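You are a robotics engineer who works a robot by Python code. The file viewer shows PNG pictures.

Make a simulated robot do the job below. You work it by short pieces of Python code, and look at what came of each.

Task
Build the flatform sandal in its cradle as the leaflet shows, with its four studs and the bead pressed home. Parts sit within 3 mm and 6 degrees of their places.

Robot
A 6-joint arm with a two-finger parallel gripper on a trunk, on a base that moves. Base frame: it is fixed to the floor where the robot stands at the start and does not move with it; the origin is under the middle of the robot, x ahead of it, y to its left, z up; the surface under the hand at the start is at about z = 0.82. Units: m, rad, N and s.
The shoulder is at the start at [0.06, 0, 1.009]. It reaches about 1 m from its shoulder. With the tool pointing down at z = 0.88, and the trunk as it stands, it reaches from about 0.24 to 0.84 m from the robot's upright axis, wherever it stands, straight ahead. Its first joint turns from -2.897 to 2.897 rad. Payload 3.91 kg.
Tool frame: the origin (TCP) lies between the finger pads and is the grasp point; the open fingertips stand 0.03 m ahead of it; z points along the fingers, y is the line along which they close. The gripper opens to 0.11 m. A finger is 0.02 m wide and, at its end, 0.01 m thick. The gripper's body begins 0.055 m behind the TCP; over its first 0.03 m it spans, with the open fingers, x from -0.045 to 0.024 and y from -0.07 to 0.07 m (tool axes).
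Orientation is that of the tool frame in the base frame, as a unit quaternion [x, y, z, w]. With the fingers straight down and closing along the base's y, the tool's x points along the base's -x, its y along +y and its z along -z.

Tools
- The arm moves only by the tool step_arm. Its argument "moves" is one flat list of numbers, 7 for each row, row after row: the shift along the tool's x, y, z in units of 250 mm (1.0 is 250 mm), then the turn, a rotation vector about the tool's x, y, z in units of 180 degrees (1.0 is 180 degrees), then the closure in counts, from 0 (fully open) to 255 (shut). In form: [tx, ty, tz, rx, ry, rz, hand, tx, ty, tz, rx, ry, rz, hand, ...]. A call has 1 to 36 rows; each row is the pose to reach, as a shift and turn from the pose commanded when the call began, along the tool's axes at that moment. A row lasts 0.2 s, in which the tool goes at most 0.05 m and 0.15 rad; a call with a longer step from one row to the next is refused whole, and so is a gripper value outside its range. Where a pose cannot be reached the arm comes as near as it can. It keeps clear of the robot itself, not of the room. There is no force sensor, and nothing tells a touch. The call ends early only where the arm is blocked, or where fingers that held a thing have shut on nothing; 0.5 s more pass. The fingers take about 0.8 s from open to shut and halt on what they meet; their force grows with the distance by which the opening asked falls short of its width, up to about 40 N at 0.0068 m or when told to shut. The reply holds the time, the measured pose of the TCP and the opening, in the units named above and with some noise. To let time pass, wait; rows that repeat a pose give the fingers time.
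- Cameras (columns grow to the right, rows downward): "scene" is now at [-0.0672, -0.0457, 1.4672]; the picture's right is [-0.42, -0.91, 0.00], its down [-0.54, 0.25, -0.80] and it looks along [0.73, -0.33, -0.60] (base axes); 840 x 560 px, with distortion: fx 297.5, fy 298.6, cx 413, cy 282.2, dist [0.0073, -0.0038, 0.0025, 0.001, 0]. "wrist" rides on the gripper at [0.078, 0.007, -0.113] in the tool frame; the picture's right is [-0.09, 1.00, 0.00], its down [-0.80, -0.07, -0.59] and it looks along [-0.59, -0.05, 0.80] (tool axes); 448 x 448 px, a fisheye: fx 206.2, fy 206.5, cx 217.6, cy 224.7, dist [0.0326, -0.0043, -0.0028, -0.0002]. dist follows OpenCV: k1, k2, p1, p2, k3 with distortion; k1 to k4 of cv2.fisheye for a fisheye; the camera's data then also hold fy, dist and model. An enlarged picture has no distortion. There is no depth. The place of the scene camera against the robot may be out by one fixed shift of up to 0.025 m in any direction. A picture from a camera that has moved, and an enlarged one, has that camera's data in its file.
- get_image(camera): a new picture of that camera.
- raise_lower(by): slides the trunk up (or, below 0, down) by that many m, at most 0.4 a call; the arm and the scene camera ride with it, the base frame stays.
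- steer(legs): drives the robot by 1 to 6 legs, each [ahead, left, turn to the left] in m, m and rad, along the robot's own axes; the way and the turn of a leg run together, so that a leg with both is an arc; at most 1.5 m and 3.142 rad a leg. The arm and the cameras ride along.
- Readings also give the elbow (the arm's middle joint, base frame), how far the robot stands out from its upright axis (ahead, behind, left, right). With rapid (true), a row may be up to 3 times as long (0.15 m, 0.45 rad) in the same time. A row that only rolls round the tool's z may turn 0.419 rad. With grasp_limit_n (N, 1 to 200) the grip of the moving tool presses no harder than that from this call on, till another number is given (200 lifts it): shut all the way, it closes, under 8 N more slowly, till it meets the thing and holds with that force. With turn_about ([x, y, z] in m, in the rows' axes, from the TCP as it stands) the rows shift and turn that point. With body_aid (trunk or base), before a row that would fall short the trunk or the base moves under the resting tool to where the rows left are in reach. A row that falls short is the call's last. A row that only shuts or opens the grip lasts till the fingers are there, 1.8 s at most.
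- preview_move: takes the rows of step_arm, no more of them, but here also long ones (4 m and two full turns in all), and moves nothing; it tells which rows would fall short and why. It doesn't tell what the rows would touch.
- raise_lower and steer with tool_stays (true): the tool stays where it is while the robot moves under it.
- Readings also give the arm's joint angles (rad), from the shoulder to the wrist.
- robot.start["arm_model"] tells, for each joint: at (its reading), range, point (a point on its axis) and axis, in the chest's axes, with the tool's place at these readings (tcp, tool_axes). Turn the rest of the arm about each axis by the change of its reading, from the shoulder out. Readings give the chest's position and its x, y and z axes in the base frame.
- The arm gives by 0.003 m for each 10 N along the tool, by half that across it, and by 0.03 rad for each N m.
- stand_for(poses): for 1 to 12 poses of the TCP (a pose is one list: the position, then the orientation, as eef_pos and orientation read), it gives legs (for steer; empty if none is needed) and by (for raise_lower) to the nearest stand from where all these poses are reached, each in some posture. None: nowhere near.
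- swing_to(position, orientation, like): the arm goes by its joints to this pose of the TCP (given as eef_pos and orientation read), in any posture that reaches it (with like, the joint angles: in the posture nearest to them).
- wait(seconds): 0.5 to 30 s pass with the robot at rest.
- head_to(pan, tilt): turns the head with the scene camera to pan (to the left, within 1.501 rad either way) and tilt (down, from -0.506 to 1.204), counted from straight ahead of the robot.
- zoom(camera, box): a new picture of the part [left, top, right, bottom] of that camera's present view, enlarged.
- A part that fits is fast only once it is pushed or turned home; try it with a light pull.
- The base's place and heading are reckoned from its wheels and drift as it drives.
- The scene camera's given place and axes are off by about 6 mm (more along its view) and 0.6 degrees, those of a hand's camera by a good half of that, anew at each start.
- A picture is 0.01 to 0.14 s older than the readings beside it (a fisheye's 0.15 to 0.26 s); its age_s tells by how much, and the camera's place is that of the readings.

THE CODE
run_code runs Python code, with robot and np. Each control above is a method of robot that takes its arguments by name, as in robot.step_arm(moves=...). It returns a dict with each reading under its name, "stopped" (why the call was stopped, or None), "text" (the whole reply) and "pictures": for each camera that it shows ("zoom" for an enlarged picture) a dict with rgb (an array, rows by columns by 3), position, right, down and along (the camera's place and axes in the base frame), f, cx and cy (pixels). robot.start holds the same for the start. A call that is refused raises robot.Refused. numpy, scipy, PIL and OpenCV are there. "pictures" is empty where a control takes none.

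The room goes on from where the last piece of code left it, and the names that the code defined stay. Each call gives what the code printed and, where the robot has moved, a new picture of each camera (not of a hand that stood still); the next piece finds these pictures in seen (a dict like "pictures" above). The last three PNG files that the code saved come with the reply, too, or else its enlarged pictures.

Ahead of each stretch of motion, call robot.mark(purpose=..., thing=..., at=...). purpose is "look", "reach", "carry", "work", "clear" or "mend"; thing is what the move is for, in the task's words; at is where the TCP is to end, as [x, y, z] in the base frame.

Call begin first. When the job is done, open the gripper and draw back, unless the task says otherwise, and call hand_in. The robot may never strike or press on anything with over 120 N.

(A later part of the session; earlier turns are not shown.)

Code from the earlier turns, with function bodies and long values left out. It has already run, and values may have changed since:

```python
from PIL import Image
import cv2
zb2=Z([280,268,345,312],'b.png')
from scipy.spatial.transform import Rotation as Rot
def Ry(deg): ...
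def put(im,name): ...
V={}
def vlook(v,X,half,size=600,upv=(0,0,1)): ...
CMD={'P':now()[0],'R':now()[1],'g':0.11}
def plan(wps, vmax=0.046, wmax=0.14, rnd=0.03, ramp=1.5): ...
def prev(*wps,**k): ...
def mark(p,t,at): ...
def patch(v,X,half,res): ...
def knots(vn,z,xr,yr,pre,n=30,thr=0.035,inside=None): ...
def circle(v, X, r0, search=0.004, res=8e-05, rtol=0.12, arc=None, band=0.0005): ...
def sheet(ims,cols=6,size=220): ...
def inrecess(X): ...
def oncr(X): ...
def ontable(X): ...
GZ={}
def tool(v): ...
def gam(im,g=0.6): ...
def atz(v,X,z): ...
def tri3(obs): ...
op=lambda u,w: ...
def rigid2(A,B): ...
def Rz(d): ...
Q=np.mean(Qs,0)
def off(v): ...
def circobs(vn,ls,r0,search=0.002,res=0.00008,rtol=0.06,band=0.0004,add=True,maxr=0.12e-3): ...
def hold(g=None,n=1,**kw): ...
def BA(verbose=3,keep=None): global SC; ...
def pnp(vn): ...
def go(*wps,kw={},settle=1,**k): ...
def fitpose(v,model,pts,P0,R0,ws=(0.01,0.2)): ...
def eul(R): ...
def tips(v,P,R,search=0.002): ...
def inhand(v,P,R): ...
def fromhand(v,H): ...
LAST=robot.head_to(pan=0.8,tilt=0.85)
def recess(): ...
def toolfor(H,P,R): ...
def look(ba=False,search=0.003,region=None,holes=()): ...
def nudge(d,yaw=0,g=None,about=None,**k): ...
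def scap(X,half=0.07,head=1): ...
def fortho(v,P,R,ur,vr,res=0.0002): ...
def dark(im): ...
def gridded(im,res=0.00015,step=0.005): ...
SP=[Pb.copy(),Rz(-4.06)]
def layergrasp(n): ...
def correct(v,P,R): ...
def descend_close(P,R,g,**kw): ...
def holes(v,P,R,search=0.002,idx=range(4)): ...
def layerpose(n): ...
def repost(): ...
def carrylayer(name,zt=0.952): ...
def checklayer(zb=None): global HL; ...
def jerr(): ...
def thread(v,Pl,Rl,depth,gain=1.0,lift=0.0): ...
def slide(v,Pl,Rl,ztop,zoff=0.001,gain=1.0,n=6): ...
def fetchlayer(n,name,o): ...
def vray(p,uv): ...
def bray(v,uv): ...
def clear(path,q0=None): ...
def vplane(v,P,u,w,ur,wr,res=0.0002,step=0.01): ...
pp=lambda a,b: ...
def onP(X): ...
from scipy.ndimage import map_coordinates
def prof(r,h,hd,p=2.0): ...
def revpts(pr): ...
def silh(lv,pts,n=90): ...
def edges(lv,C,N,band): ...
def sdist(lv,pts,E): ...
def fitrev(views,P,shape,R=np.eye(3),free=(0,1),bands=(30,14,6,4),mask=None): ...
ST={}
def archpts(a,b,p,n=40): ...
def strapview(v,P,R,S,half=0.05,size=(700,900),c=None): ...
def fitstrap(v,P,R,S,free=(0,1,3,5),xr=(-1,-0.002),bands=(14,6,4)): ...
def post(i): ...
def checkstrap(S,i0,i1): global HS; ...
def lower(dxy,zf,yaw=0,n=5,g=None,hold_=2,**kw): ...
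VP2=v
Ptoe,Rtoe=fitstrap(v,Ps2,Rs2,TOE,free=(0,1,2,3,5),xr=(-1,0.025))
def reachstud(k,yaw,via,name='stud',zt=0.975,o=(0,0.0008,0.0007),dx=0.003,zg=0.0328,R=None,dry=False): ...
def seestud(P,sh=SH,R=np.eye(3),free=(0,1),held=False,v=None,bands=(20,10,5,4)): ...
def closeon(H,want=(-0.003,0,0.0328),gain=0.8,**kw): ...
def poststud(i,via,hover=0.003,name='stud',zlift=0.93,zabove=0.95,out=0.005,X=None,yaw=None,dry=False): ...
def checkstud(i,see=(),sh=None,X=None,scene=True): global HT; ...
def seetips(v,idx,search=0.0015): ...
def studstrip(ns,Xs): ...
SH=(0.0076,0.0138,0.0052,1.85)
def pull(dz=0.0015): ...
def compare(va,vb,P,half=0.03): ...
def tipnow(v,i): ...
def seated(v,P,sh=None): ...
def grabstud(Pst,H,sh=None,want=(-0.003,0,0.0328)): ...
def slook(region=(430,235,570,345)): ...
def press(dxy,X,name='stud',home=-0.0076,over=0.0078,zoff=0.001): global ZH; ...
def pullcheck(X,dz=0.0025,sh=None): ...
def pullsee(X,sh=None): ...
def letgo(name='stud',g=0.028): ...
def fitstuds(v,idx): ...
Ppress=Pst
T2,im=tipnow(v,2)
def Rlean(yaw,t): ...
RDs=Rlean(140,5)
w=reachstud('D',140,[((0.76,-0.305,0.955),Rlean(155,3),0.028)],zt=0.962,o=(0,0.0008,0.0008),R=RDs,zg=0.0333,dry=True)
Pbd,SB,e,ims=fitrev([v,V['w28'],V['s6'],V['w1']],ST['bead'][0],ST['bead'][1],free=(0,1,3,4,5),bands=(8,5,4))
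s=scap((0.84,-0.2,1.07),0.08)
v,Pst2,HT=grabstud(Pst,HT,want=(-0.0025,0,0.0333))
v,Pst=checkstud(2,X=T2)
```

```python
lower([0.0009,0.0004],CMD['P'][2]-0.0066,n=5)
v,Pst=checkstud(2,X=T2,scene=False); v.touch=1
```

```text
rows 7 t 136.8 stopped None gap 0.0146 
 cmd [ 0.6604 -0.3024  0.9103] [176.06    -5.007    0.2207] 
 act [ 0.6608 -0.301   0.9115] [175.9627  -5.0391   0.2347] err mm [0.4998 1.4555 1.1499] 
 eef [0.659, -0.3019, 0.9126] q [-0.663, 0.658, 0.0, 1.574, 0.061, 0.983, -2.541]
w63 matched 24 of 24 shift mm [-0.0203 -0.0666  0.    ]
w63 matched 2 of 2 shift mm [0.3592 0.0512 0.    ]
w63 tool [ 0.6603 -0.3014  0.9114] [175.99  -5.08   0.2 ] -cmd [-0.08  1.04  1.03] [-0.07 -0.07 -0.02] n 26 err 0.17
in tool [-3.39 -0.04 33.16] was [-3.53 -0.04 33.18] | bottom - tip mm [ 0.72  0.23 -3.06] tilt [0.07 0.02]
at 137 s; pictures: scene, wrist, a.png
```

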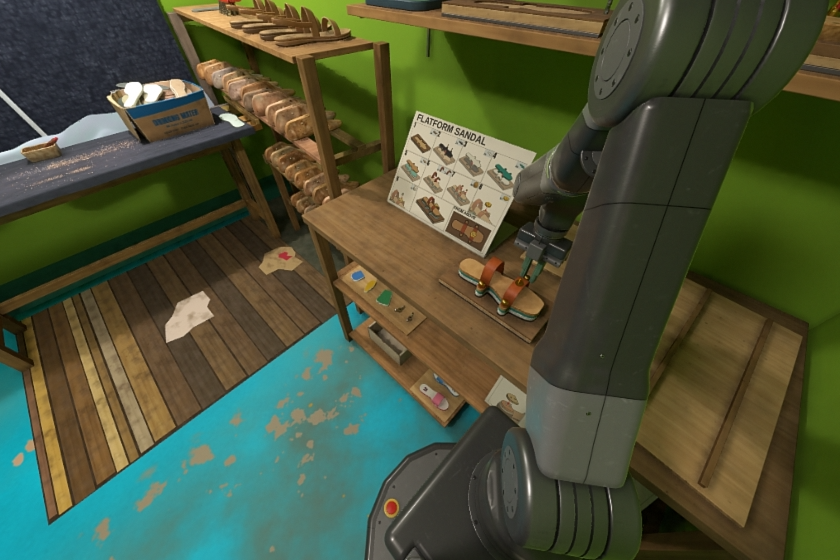

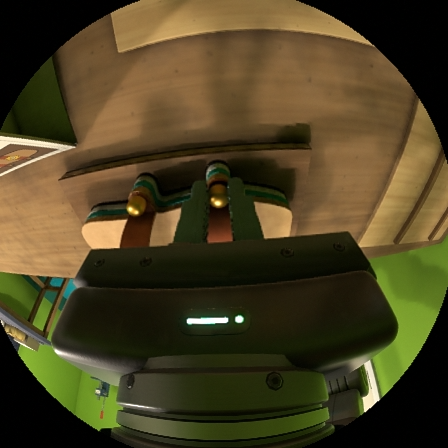

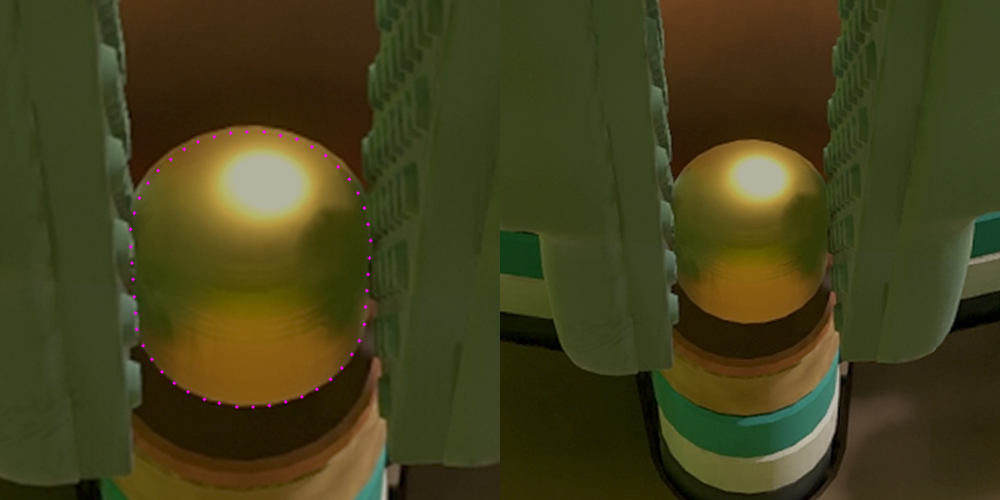

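```python
X=T2
press([-0.0007,-0.0002],X)
v,Pst=checkstud(2,X=X,scene=False); v.touch=1; vpress=v; Ppress=Pst
if Pst[2]-X[2]<-0.007:
    pull(0.0037); v,Pst=pullsee(X)
```

```text
rows 7 t 138.3 stopped None gap 0.0146 
 cmd [ 0.6597 -0.3026  0.898 ] [176.06    -5.007    0.2207] 
 act [ 0.6594 -0.3018  0.9066] [176.0688  -5.0207   0.3169] err mm [-0.2882  0.8695  8.5418] 
 eef [0.659, -0.301, 0.9082] q [-0.661, 0.668, 0.0, 1.574, 0.063, 0.972, -2.546]
w64 matched 6 of 15 shift mm [ 0.7243 -1.4923  0.    ]
w64 matched 22 of 22 shift mm [ 0.0595 -0.051   0.    ]
w64 tool [ 0.66   -0.3018  0.9072] [176.05  -5.06   0.3 ] -cmd [0.37 0.8  9.13] [-0.01 -0.06  0.08] n 28 err 0.15
in tool [-3.41 -0.05 33.17] was [-3.53 -0.04 33.18] | bottom - tip mm [ 0.47 -0.15 -7.27] tilt [ 0.06 -0.08]
rows 6 t 139.6 stopped None gap 0.0146 
 cmd [ 0.6597 -0.3026  0.9095] [176.06    -5.007    0.2207] 
 act [ 0.6603 -0.3016  0.9104] [175.8831  -4.9197   0.139 ] err mm [0.6376 1.0799 0.8456] 
 eef [0.6585, -0.3019, 0.9097] q [-0.665, 0.66, 0.0, 1.578, 0.059, 0.976, -2.538]
w65 matched 26 of 26 shift mm [-0.304 -0.377  0.   ]
w65 matched 1 of 1 shift mm [0.5137 0.1994 0.    ]
w65 tool [ 0.6599 -0.3014  0.9096] [175.95  -4.96   0.09] -cmd [0.21 1.23 0.06] [-0.11  0.05 -0.13] n 27 err 0.14
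in tool [-3.37 -0.07 33.16] was [-3.53 -0.04 33.18] | bottom - tip mm [ 0.4   0.18 -4.84] tilt [-0.05  0.14]
rise mm [-0.07  0.34  2.42]
at 140 s; pictures: scene, wrist, a.png, c.png
```

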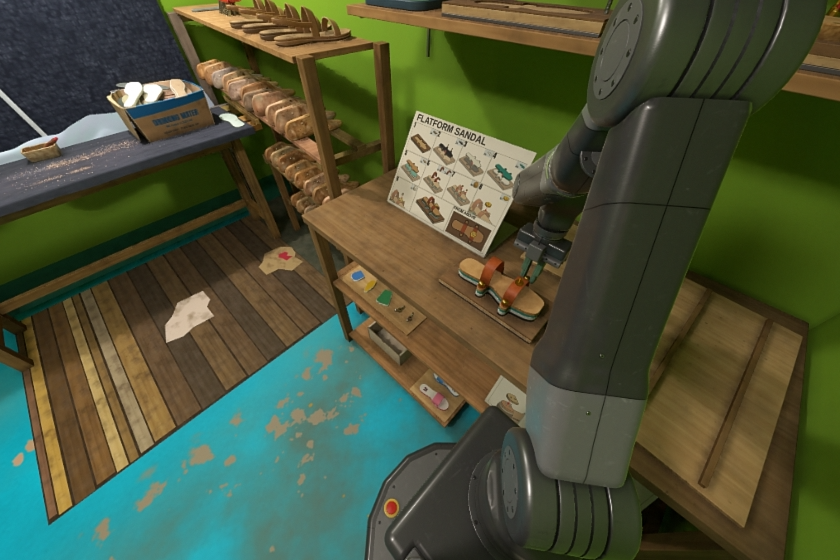

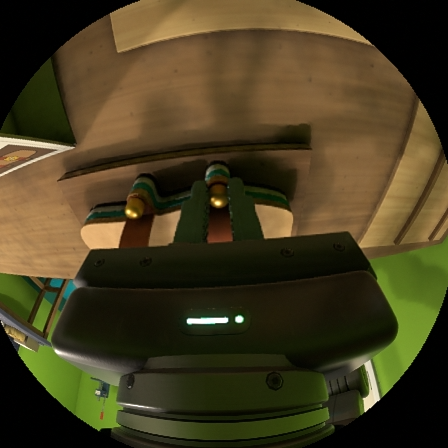

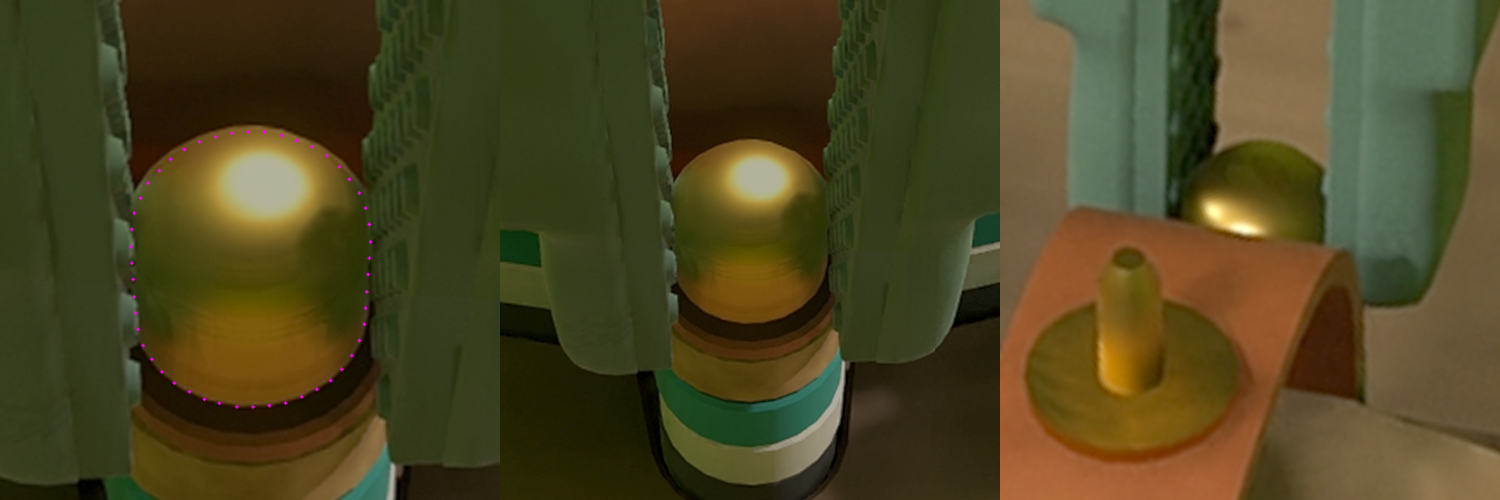

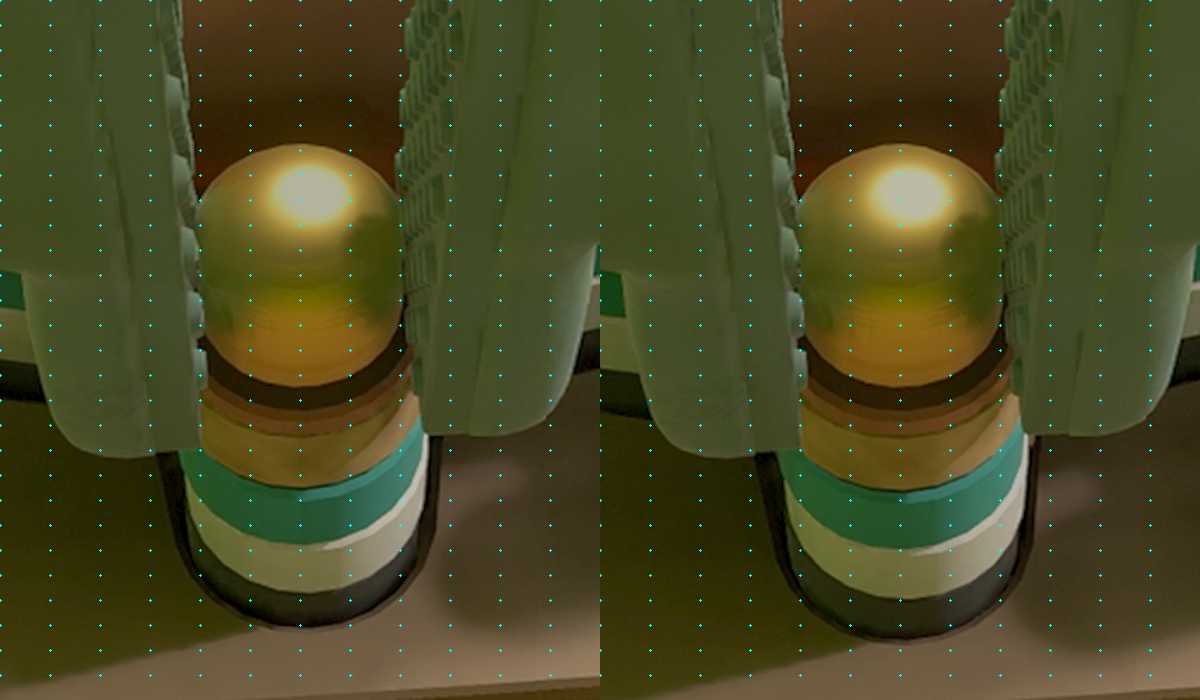

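```python
letgo()
v=look(); F=fitstuds(v,[0,2]); print(rigid2(Q[[0,2]],[F[0],F[2]]))
ims=[];ob=[]
for n in ('w26','w37','w45'):
    c=circle(V[n],np.array([0.9445,-0.4,GZ['P']+0.0065]),0.0036,0.002,0.00006,0.05,band=0.0003); ims.append(c[3]); ob.append((V[n],c[0])); print(c[:3])
XF,e=tri3(ob); print(XF,e,XF[2]-GZ['P'])
def petals(im,c,res):
    g=cv2.GaussianBlur(im,(0,0),1).astype(float); m=(g[...,1]-g[...,2])/(g[...,1]+1)-np.maximum(0,(g[...,0]-1.3*g[...,1])/(g[...,1]+1))*2
    th=np.radians(np.arange(360)); rr=np.arange(0.01,0.024,0.00005); S=map_coordinates(m,[c[0]-np.outer(np.cos(th),rr)/res,c[1]-np.outer(np.sin(th),rr)/res],order=1)
    thr=(np.median(S[:,:20])+np.median(S[:,-20:]))/2; r=0.01+(S>thr).sum(1)*0.00005; z=(r*np.exp(6j*th)).mean(); z1=(r*np.exp(1j*th)).mean()*2
    return np.degrees(np.angle(z))/6,r.max(),r.min(),z1
for n in ('w26','w37','w45'):
    im=patch(V[n],XF,0.026,0.0001); print(n,petals(im,(260,260),0.0001)); ims.append(im)
put(sheet(ims,3,400),'a.png')
src=np.float32([[145,264],[717,149],[771,405],[207,531]]); dst=np.float32([[0,0],[1096,0],[1096,536],[0,536]])
im=cv2.warpPerspective(zb2['rgb'],cv2.getPerspectiveTransform(src,dst),(1096,536),flags=cv2.INTER_CUBIC); put(gam(im,0.7),'c.png')
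c=cv2.perspectiveTransform(np.float32([[[560.5,317]]]),cv2.getPerspectiveTransform(src,dst))[0,0]; print(c,petals(im,(c[1],c[0]),0.00025))
```

```text
rows 3 t 140.6 stopped None gap 0.0286 
 cmd [ 0.6597 -0.3026  0.9058] [176.06    -5.007    0.2207] 
 act [ 0.6612 -0.3018  0.9072] [175.897   -5.1127   0.0638] err mm [1.5763 0.8172 1.3228] 
 eef [0.659, -0.3017, 0.9054] q [-0.665, 0.667, 0.0, 1.578, 0.059, 0.972, -2.541]
w66 matched 22 of 26 shift mm [0.6535 0.3421 0.    ]
w66 matched 4 of 4 shift mm [0.228 0.175 0.   ]
w66 tool [ 0.6596 -0.3019  0.9074] [175.94  -5.12   0.11] -cmd [-0.08  0.71  1.58] [-0.12 -0.11 -0.11] n 26 err 0.13
stud 0 [ 0.6545 -0.2297  0.8742] [ 0.39 -0.55 -7.5 ]
stud 2 [ 0.6538 -0.3017  0.8742] [ 0.44 -0.52 -7.5 ]
(np.float64(-3.905743330659717), array([ 0.6122, -0.2268]), array([[ 0.0001,  0.0133],
       [-0.0001, -0.0133]]))
(array([ 0.9453, -0.3994,  0.8347]), np.float64(0.003416052595587073), np.float64(1.4919480298203e-05))
(array([ 0.9453, -0.3994,  0.8347]), np.float64(0.0034258039550136717), np.float64(1.431085505120734e-05))
(array([ 0.9453, -0.3992,  0.8347]), np.float64(0.0034326395180935693), np.float64(1.5121198635212992e-05))
[ 0.9452 -0.3993  0.8352] [0.0168 0.0245 0.0157] 0.007027703975435617
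w26 (np.float64(14.436620365291807), np.float64(0.024), np.float64(0.0155), np.complex128(0.0018201387743886428-0.00016720446946798037j))
w37 (np.float64(14.317705591129398), np.float64(0.024), np.float64(0.01535), np.complex128(0.0016112081637625428-0.0005076327667692097j))
w45 (np.float64(13.961110319779102), np.float64(0.024), np.float64(0.01525), np.complex128(0.001519725402543664-0.001617224990670575j))
[730.278  268.8698] (np.float64(-29.994690570250807), np.float64(0.01985), np.float64(0.01455), np.complex128(1.529802331447752e-05+0.00025122800601829663j))
at 141 s; pictures: scene, wrist, b.png, a.png, c.png
```

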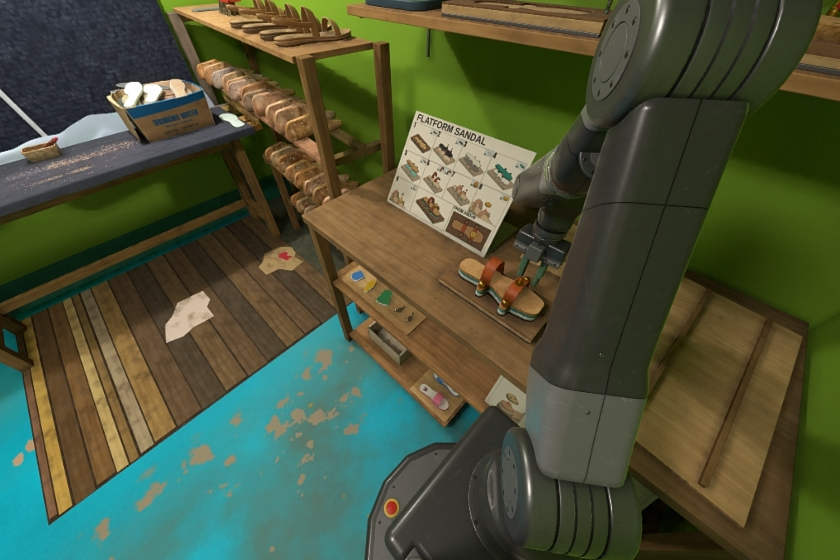

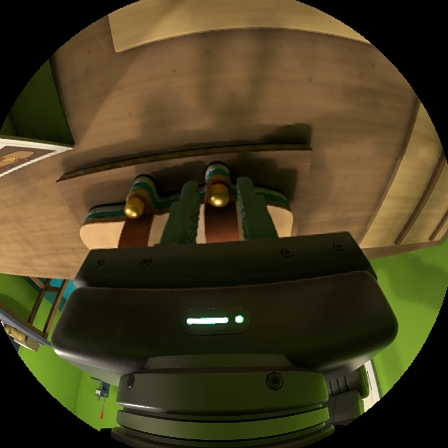

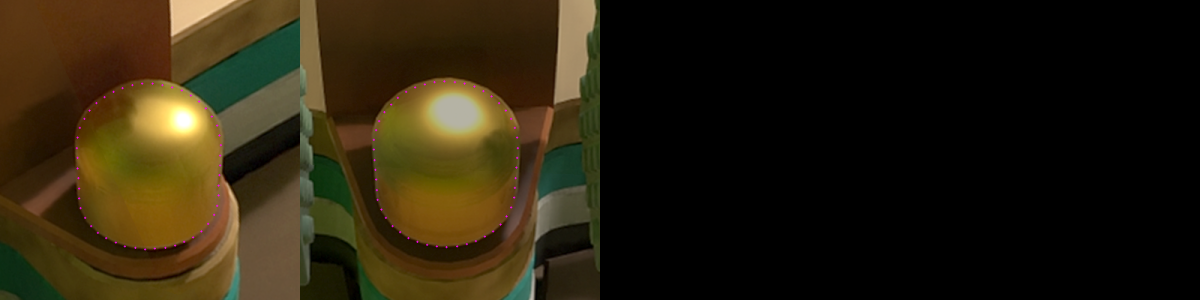

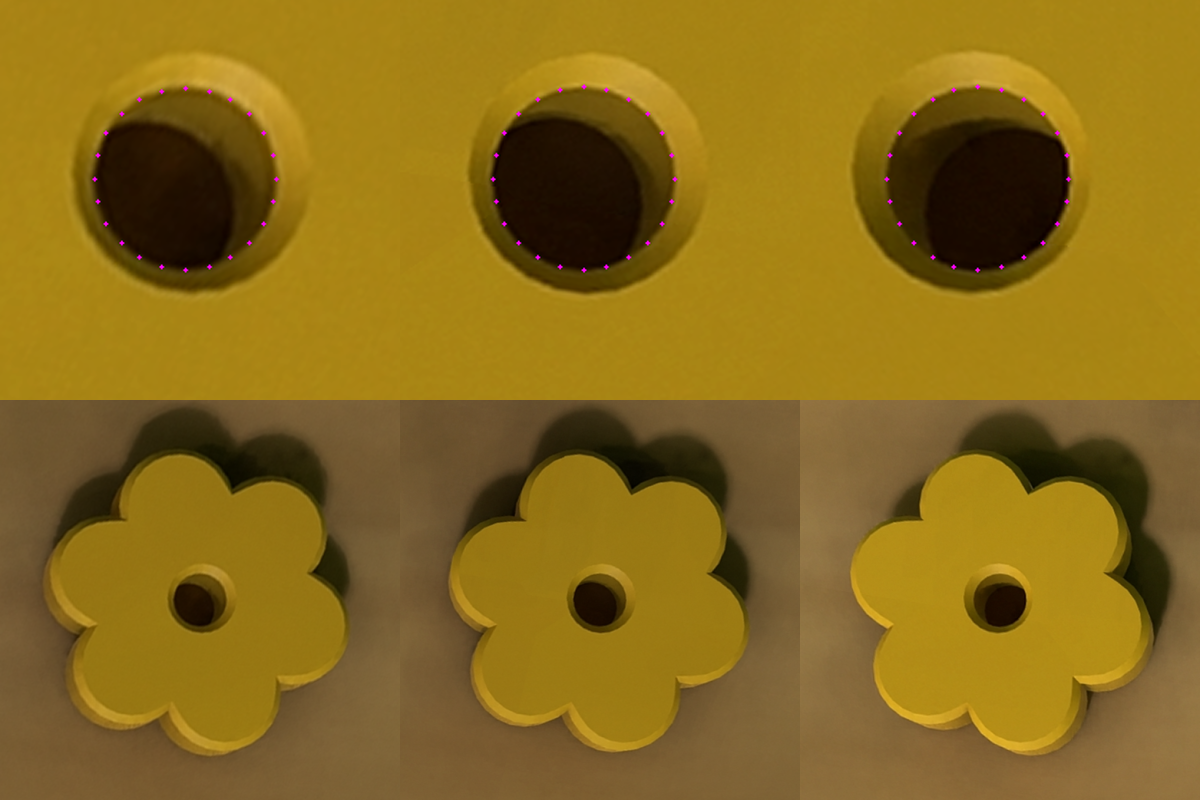

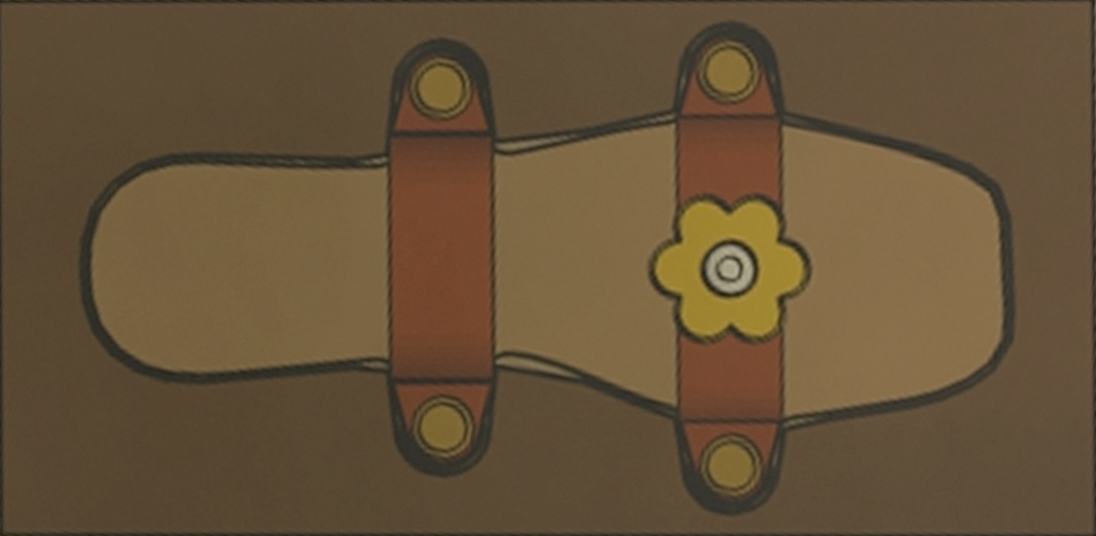

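```python
a,t,_=rigid2(Q[[0,2]],[F[0],F[2]]); SP[:]=[np.r_[t,SP[0][2]],Rz(a)]
Pg=np.r_[XF[:2],GZ['P']+0.0325]; o=np.array([0.0002,0.001,0.0007]); Pc=Pg-o
w=[(np.r_[CMD['P'][:2],0.955],None,None),((0.76,-0.34,0.955),Rlean(155,2),0.045),(Pc+[0,0,0.065],Ry(133.6),0.05),(Pc,None,0.05)]
clear(plan(w,ramp=2.5,rnd=0.035))
mark('reach','flower',Pg); go(*w,ramp=2.5,rnd=0.035,settle=3)
def flowerpts():
    t=np.radians(np.arange(-70,71,10)); return np.concatenate([np.c_[0.012+0.0072*np.cos(t),0.0072*np.sin(t),0*t]@Rz(60*k).T for k in range(6)])
def seeflower(P,R,v=None,search=0.002):
    v=v or look(); c=circle(v,P,0.0034,search,0.00006,0.05,band=0.0003); H=inhand(v,c[0],R); print('flower hole',c[0],round(c[1]*2e3,2),round(c[2]*1e3,3),'in tool',(H[0]*1e3).round(2),'yaw',eul(R))
    im=gam(patch(v,c[0],0.028,0.00008),0.6).copy()
    for p in flowerpts()@R.T: cv2.circle(im,(int(round(350-p[1]/8e-5)),int(round(350-p[0]/8e-5))),1,(255,0,255),-1)
    put(np.hstack([cv2.resize(c[3],(701,701)),im]),'a.png'); return v,c[0],H
v,Pf,HF=seeflower(XF,Rz(13.6))
```

```text
clear leaflet/wall/shelf [0.104 0.033 0.058] ikerr 0.0 j7 -2.55 -2.1 elbow min 0.67 rows 12
rows 15 t 143.7 stopped None gap 0.0496 
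 cmd [ 0.945  -0.4003  0.86  ] [133.6   0.   -0. ] 
 act [ 0.9443 -0.4005  0.8617] [133.7628  -0.033   -0.0298] err mm [-0.6573 -0.1891  1.723 ] 
 eef [0.9437, -0.3984, 0.8617] q [-0.337, 1.171, 0.0, 0.702, 0.0, 1.267, -2.098]
w67 matched 13 of 13 shift mm [0.0672 0.0305 0.    ]
w67 no matches
w67 tool [ 0.9444 -0.3993  0.8608] [133.8   -0.05  -0.15] -cmd [-0.61  0.97  0.81] [ 0.2  -0.05 -0.15] n 13 err 0.05
flower hole [ 0.9451 -0.3994  0.8352] 6.82 0.016 in tool [ 0.51 -0.59 25.58] yaw [13.6  0.   0. ]
at 144 s; pictures: scene, wrist, a.png
```

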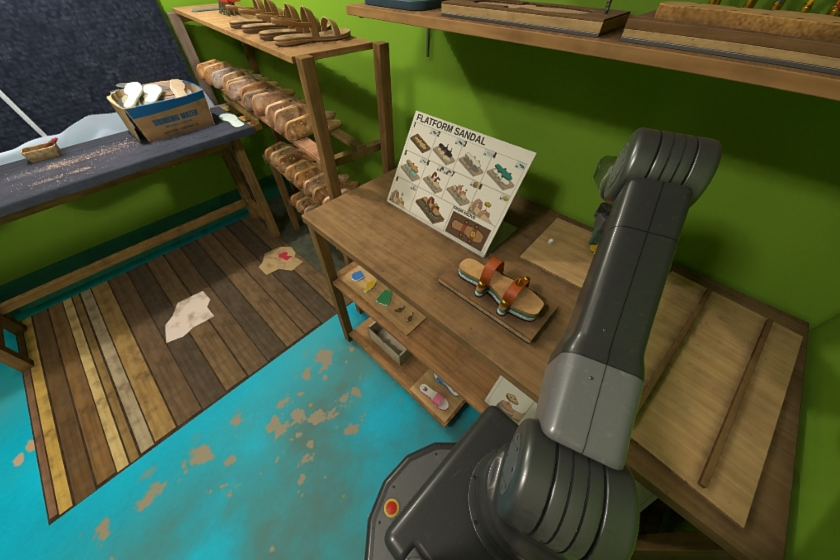

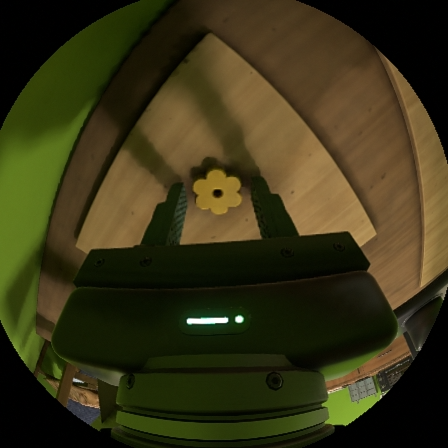

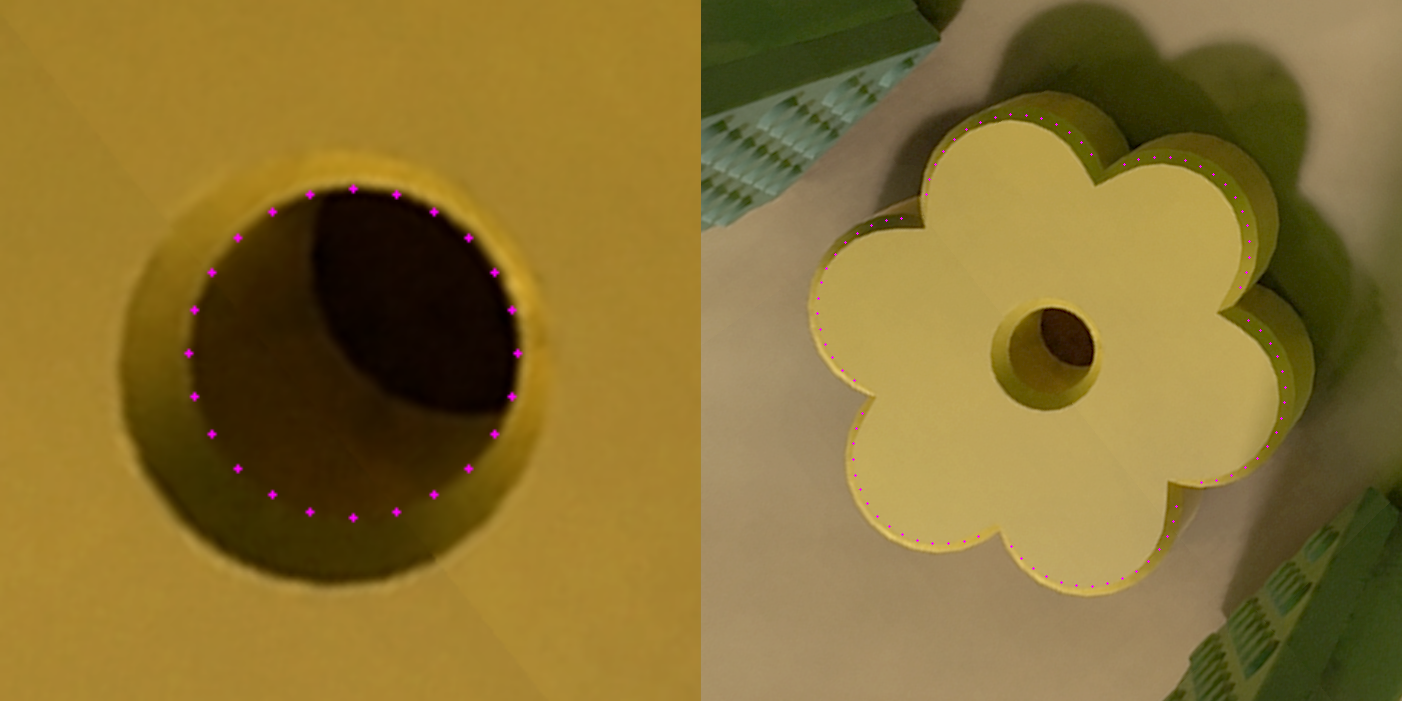

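```python
closeon(HF,(0,0,0.0253),0.6,grasp_limit_n=25)
v,Pf,HF=seeflower(Pf,Rz(13.6))
s=slook()
def pinfrom(s,X0):
    c=circle(s,X0-[0,0,0.015],0.0101,0.001,0.00008,0.02,arc=(40,320),band=0.0004); c2=circle(s,X0,0.0015,0.001,0.00005,0.06,band=0.0003); print('disc',c[0],c[1],'tip',c2[0],c2[1]); return c,c2
X0=np.r_[Ptoe[:2],SP[0][2]-0.0104+0.052]
ims=[]
for n in ('s7','s8',s.name):
    c,c2=pinfrom(V[n],X0); ims+=[c[3],c2[3]]
print(X0,(post(2)+post(3))/2); put(sheet(ims,6,260),'b.png')
cw=pinfrom(VP2,X0)
```

```text
rows 2 t 145.2 stopped None gap 0.0323 
 cmd [ 0.9455 -0.4003  0.8598] [133.6   0.   -0. ] 
 act [ 0.9455 -0.3997  0.8603] [133.8973  -0.1672  -0.2752] err mm [0.0669 0.5904 0.4452] 
 eef [0.9449, -0.3973, 0.861] q [-0.337, 1.176, 0.0, 0.693, -0.002, 1.276, -2.098]
w68 matched 15 of 15 shift mm [0.3515 0.0208 0.    ]
w68 no matches
w68 tool [ 0.9454 -0.3992  0.8607] [133.81  -0.17  -0.25] -cmd [-0.1   1.05  0.88] [ 0.21 -0.17 -0.25] n 15 err 0.06
flower hole [ 0.9453 -0.3993  0.8352] 6.84 0.023 in tool [-0.01 -0.04 25.49] yaw [13.6  0.   0. ]
s9 matched 19 of 19 shift mm [ 0.3294 -0.8116  0.    ]
disc [ 0.6048 -0.2985  0.9083] 0.009914039201067808 tip [ 0.6049 -0.2985  0.9233] 0.001368691137363267
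disc [ 0.6041 -0.2983  0.9083] 0.009874860562214283 tip [ 0.6041 -0.2983  0.9233] 0.0014165725489055701
disc [ 0.6037 -0.2987  0.9083] 0.0103187707107683 tip [ 0.6045 -0.2985  0.9233] 0.0013794767740909313
[ 0.6045 -0.2979  0.9233] [ 0.6046 -0.2984  0.8817]
disc [ 0.605  -0.2982  0.9083] 0.010053767126999817 tip [ 0.6049 -0.2981  0.9233] 0.001495624975685754
at 145 s; pictures: scene, wrist, a.png, b.png
```

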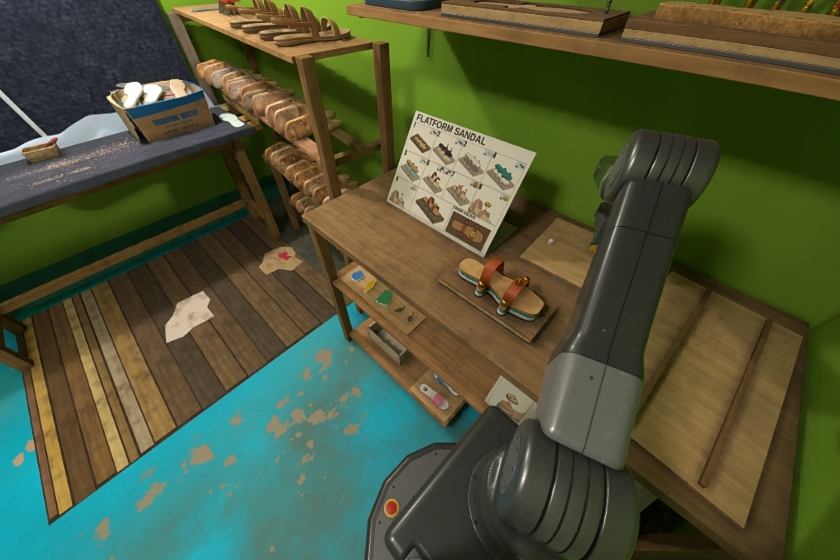

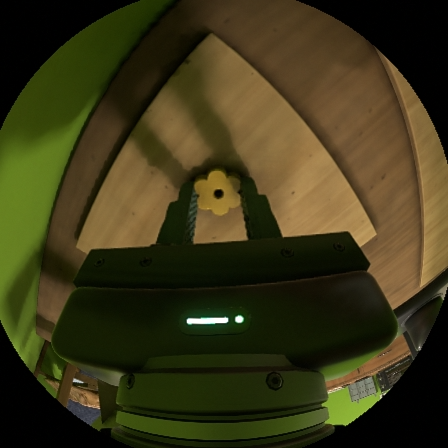

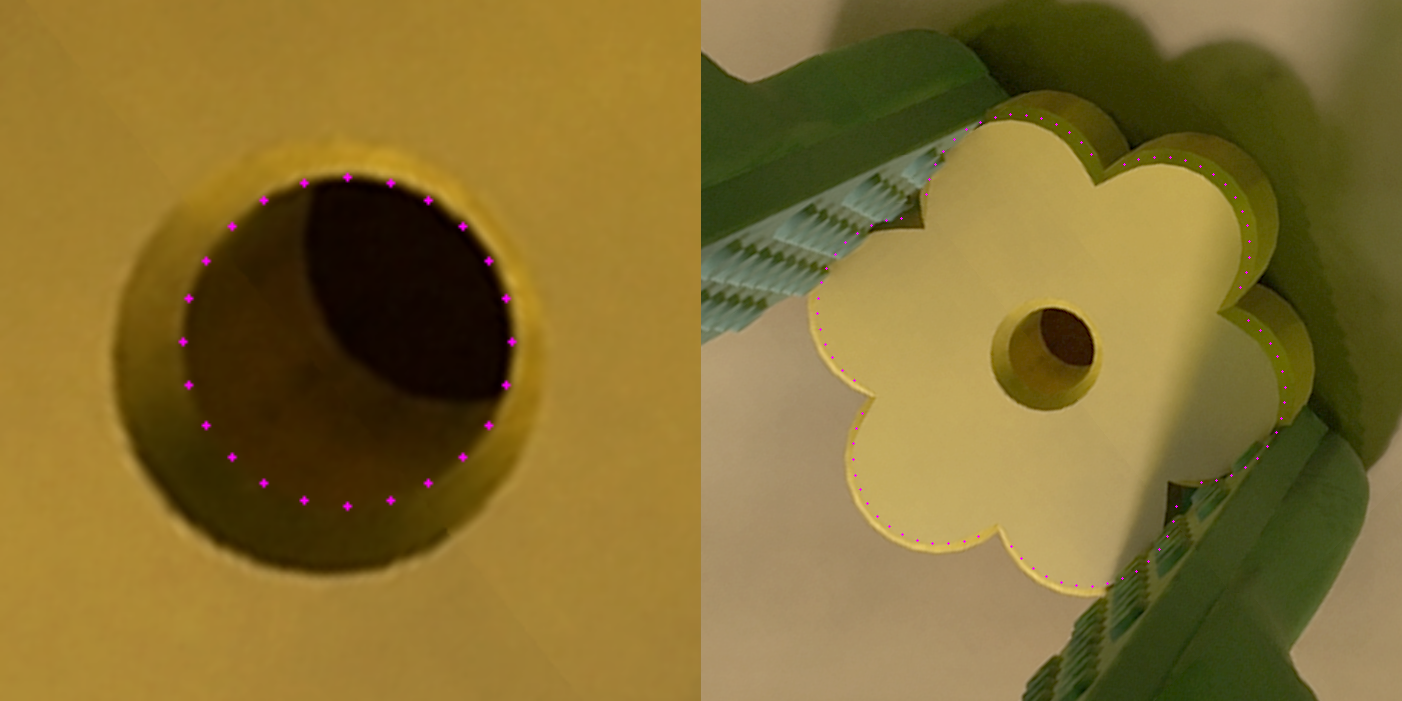

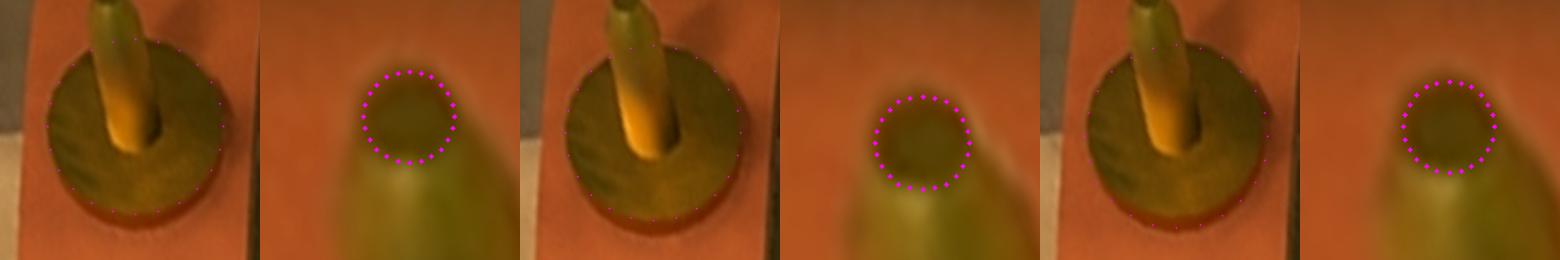

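```python
PIN=np.array([0.6045,-0.2985,0.9233]); COFF=np.array([-0.0003,0.0007,0.0007])
Pt,Rt=toolfor(HF,PIN+[0,0,0.007+0.0038],Rz(26.0)); Pt=Pt-COFF
w=[(np.r_[CMD['P'][:2],0.93],None,None),((0.72,-0.332,0.988),Rt,None),(np.r_[Pt[:2],0.99],Rt,None),(Pt,Rt,None)]
clear(plan(w,ramp=3,rnd=0.035))
mark('carry','flower',Pt-[0,0,0.019]); go(*w,ramp=3,rnd=0.035,settle=3)
def checkflower():
    v=look(); v,Pf,H=seeflower(*fromhand(v,HF),v=v,search=0.0006); print('bottom - tip',((Pf-[0,0,0.007]-PIN)*1e3).round(2))
    v.s=scap(Pf,0.03); put(gam(vlook(v.s,Pf-[0,0,0.008],0.04,700)['rgb'],0.7),'b.png'); return v,Pf
v,Pf=checkflower()
```

```text
clear leaflet/wall/shelf [0.106 0.033 0.05 ] ikerr 0.0 j7 -2.11 -1.89 elbow min 0.67 rows 13
rows 16 t 148.8 stopped None gap 0.0319 
 cmd [ 0.6048 -0.2991  0.9589] [146.2119  -0.1093  -0.2756] 
 act [ 0.605  -0.2983  0.9613] [146.1608   0.0317  -0.3153] err mm [0.1385 0.8487 2.4114] 
 eef [0.6024, -0.2975, 0.9602] q [-0.77, 0.463, 0.0, 1.731, -0.005, 0.951, -1.878]
w69 matched 19 of 19 shift mm [-0.2355  0.9518  0.    ]
w69 matched 2 of 2 shift mm [0.001  0.0035 0.    ]
w69 tool [ 0.6045 -0.2988  0.9607] [146.22   0.05  -0.43] -cmd [-0.32  0.34  1.78] [ 0.01  0.16 -0.15] n 21 err 0.07
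flower hole [ 0.6046 -0.2989  0.9352] 6.87 0.015 in tool [ 0.01 -0.05 25.49] yaw [26.01 -0.08 -0.21]
bottom - tip [ 0.08 -0.43  4.88]
at 149 s; pictures: scene, wrist, a.png, b.png
```

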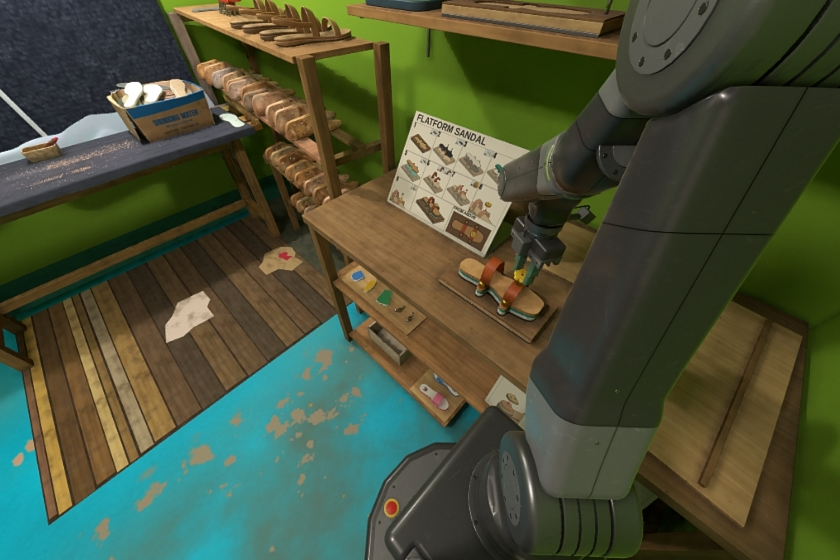

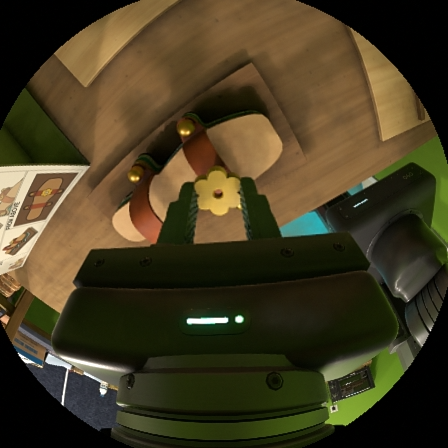

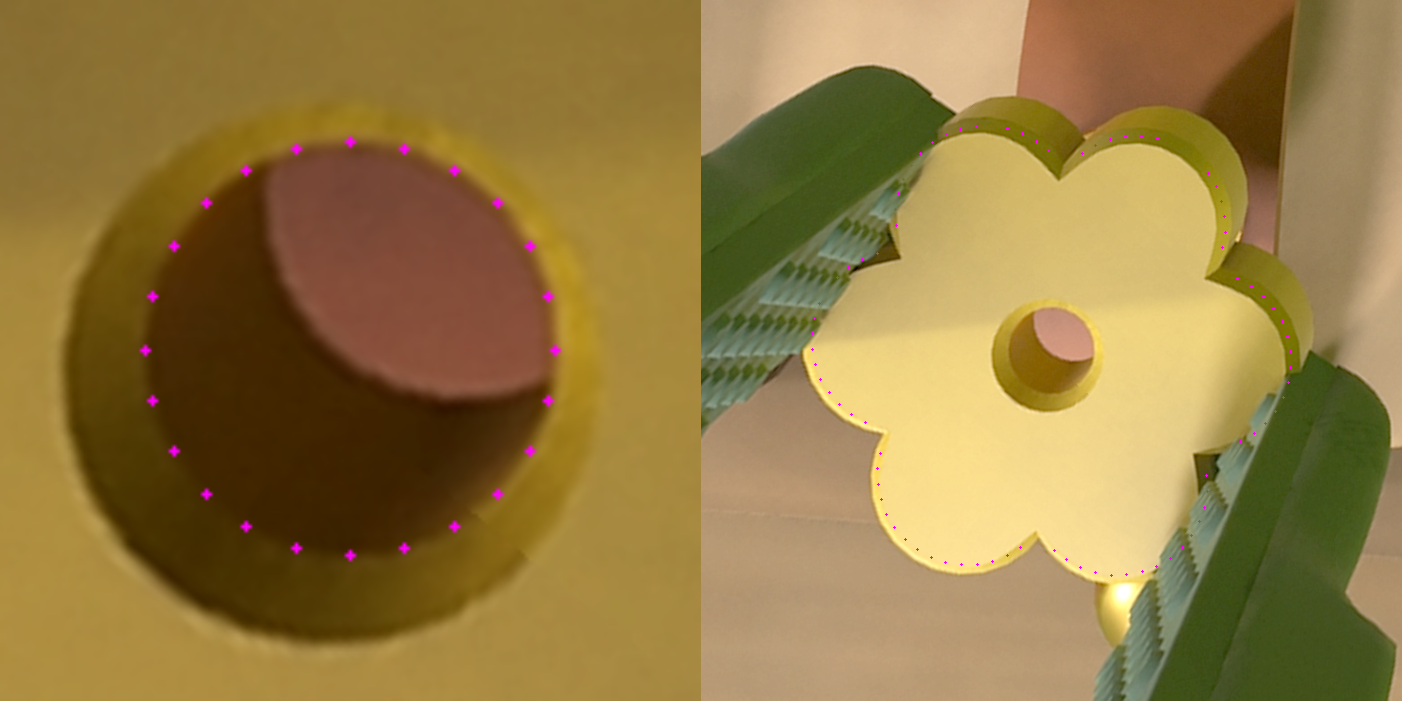

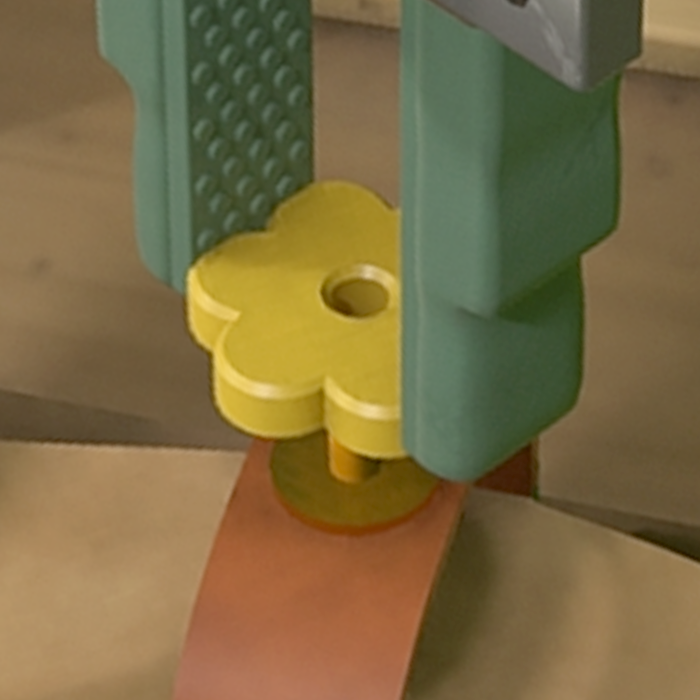

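```python
lower([-0.0001,0.0002],0.9400,n=7)
v,Pf=checkflower(); v.touch=1
c=circle(v,PIN,0.0015,0.0015,0.00005,0.06,band=0.0002); print(c[:3]); put(c[3],'c.png')
```

```text
rows 9 t 150.6 stopped None gap 0.0319 
 cmd [ 0.6047 -0.2989  0.94  ] [146.2119  -0.1093  -0.2756] 
 act [ 0.6044 -0.2969  0.9419] [146.0422  -0.0776  -0.4112] err mm [-0.3751  1.9853  1.931 ] 
 eef [0.603, -0.2966, 0.94] q [-0.771, 0.497, 0.0, 1.752, -0.007, 0.895, -1.874]
w70 matched 20 of 20 shift mm [-0.1042  0.4626  0.    ]
w70 matched 2 of 2 shift mm [-0.1424  0.0346  0.    ]
w70 tool [ 0.6041 -0.298   0.9409] [146.22   0.01  -0.43] -cmd [-0.68  0.88  0.87] [ 0.01  0.12 -0.16] n 22 err 0.08
flower hole [ 0.6047 -0.2985  0.9154] 6.78 0.118 in tool [ 0.66 -0.1  25.49] yaw [26.01 -0.04 -0.2 ]
bottom - tip [  0.17  -0.02 -14.92]
(array([ 0.6046, -0.2984,  0.9233]), np.float64(0.0015274275198232596), np.float64(1.1026003864533074e-05))
at 151 s; pictures: scene, wrist, a.png, b.png, c.png
```

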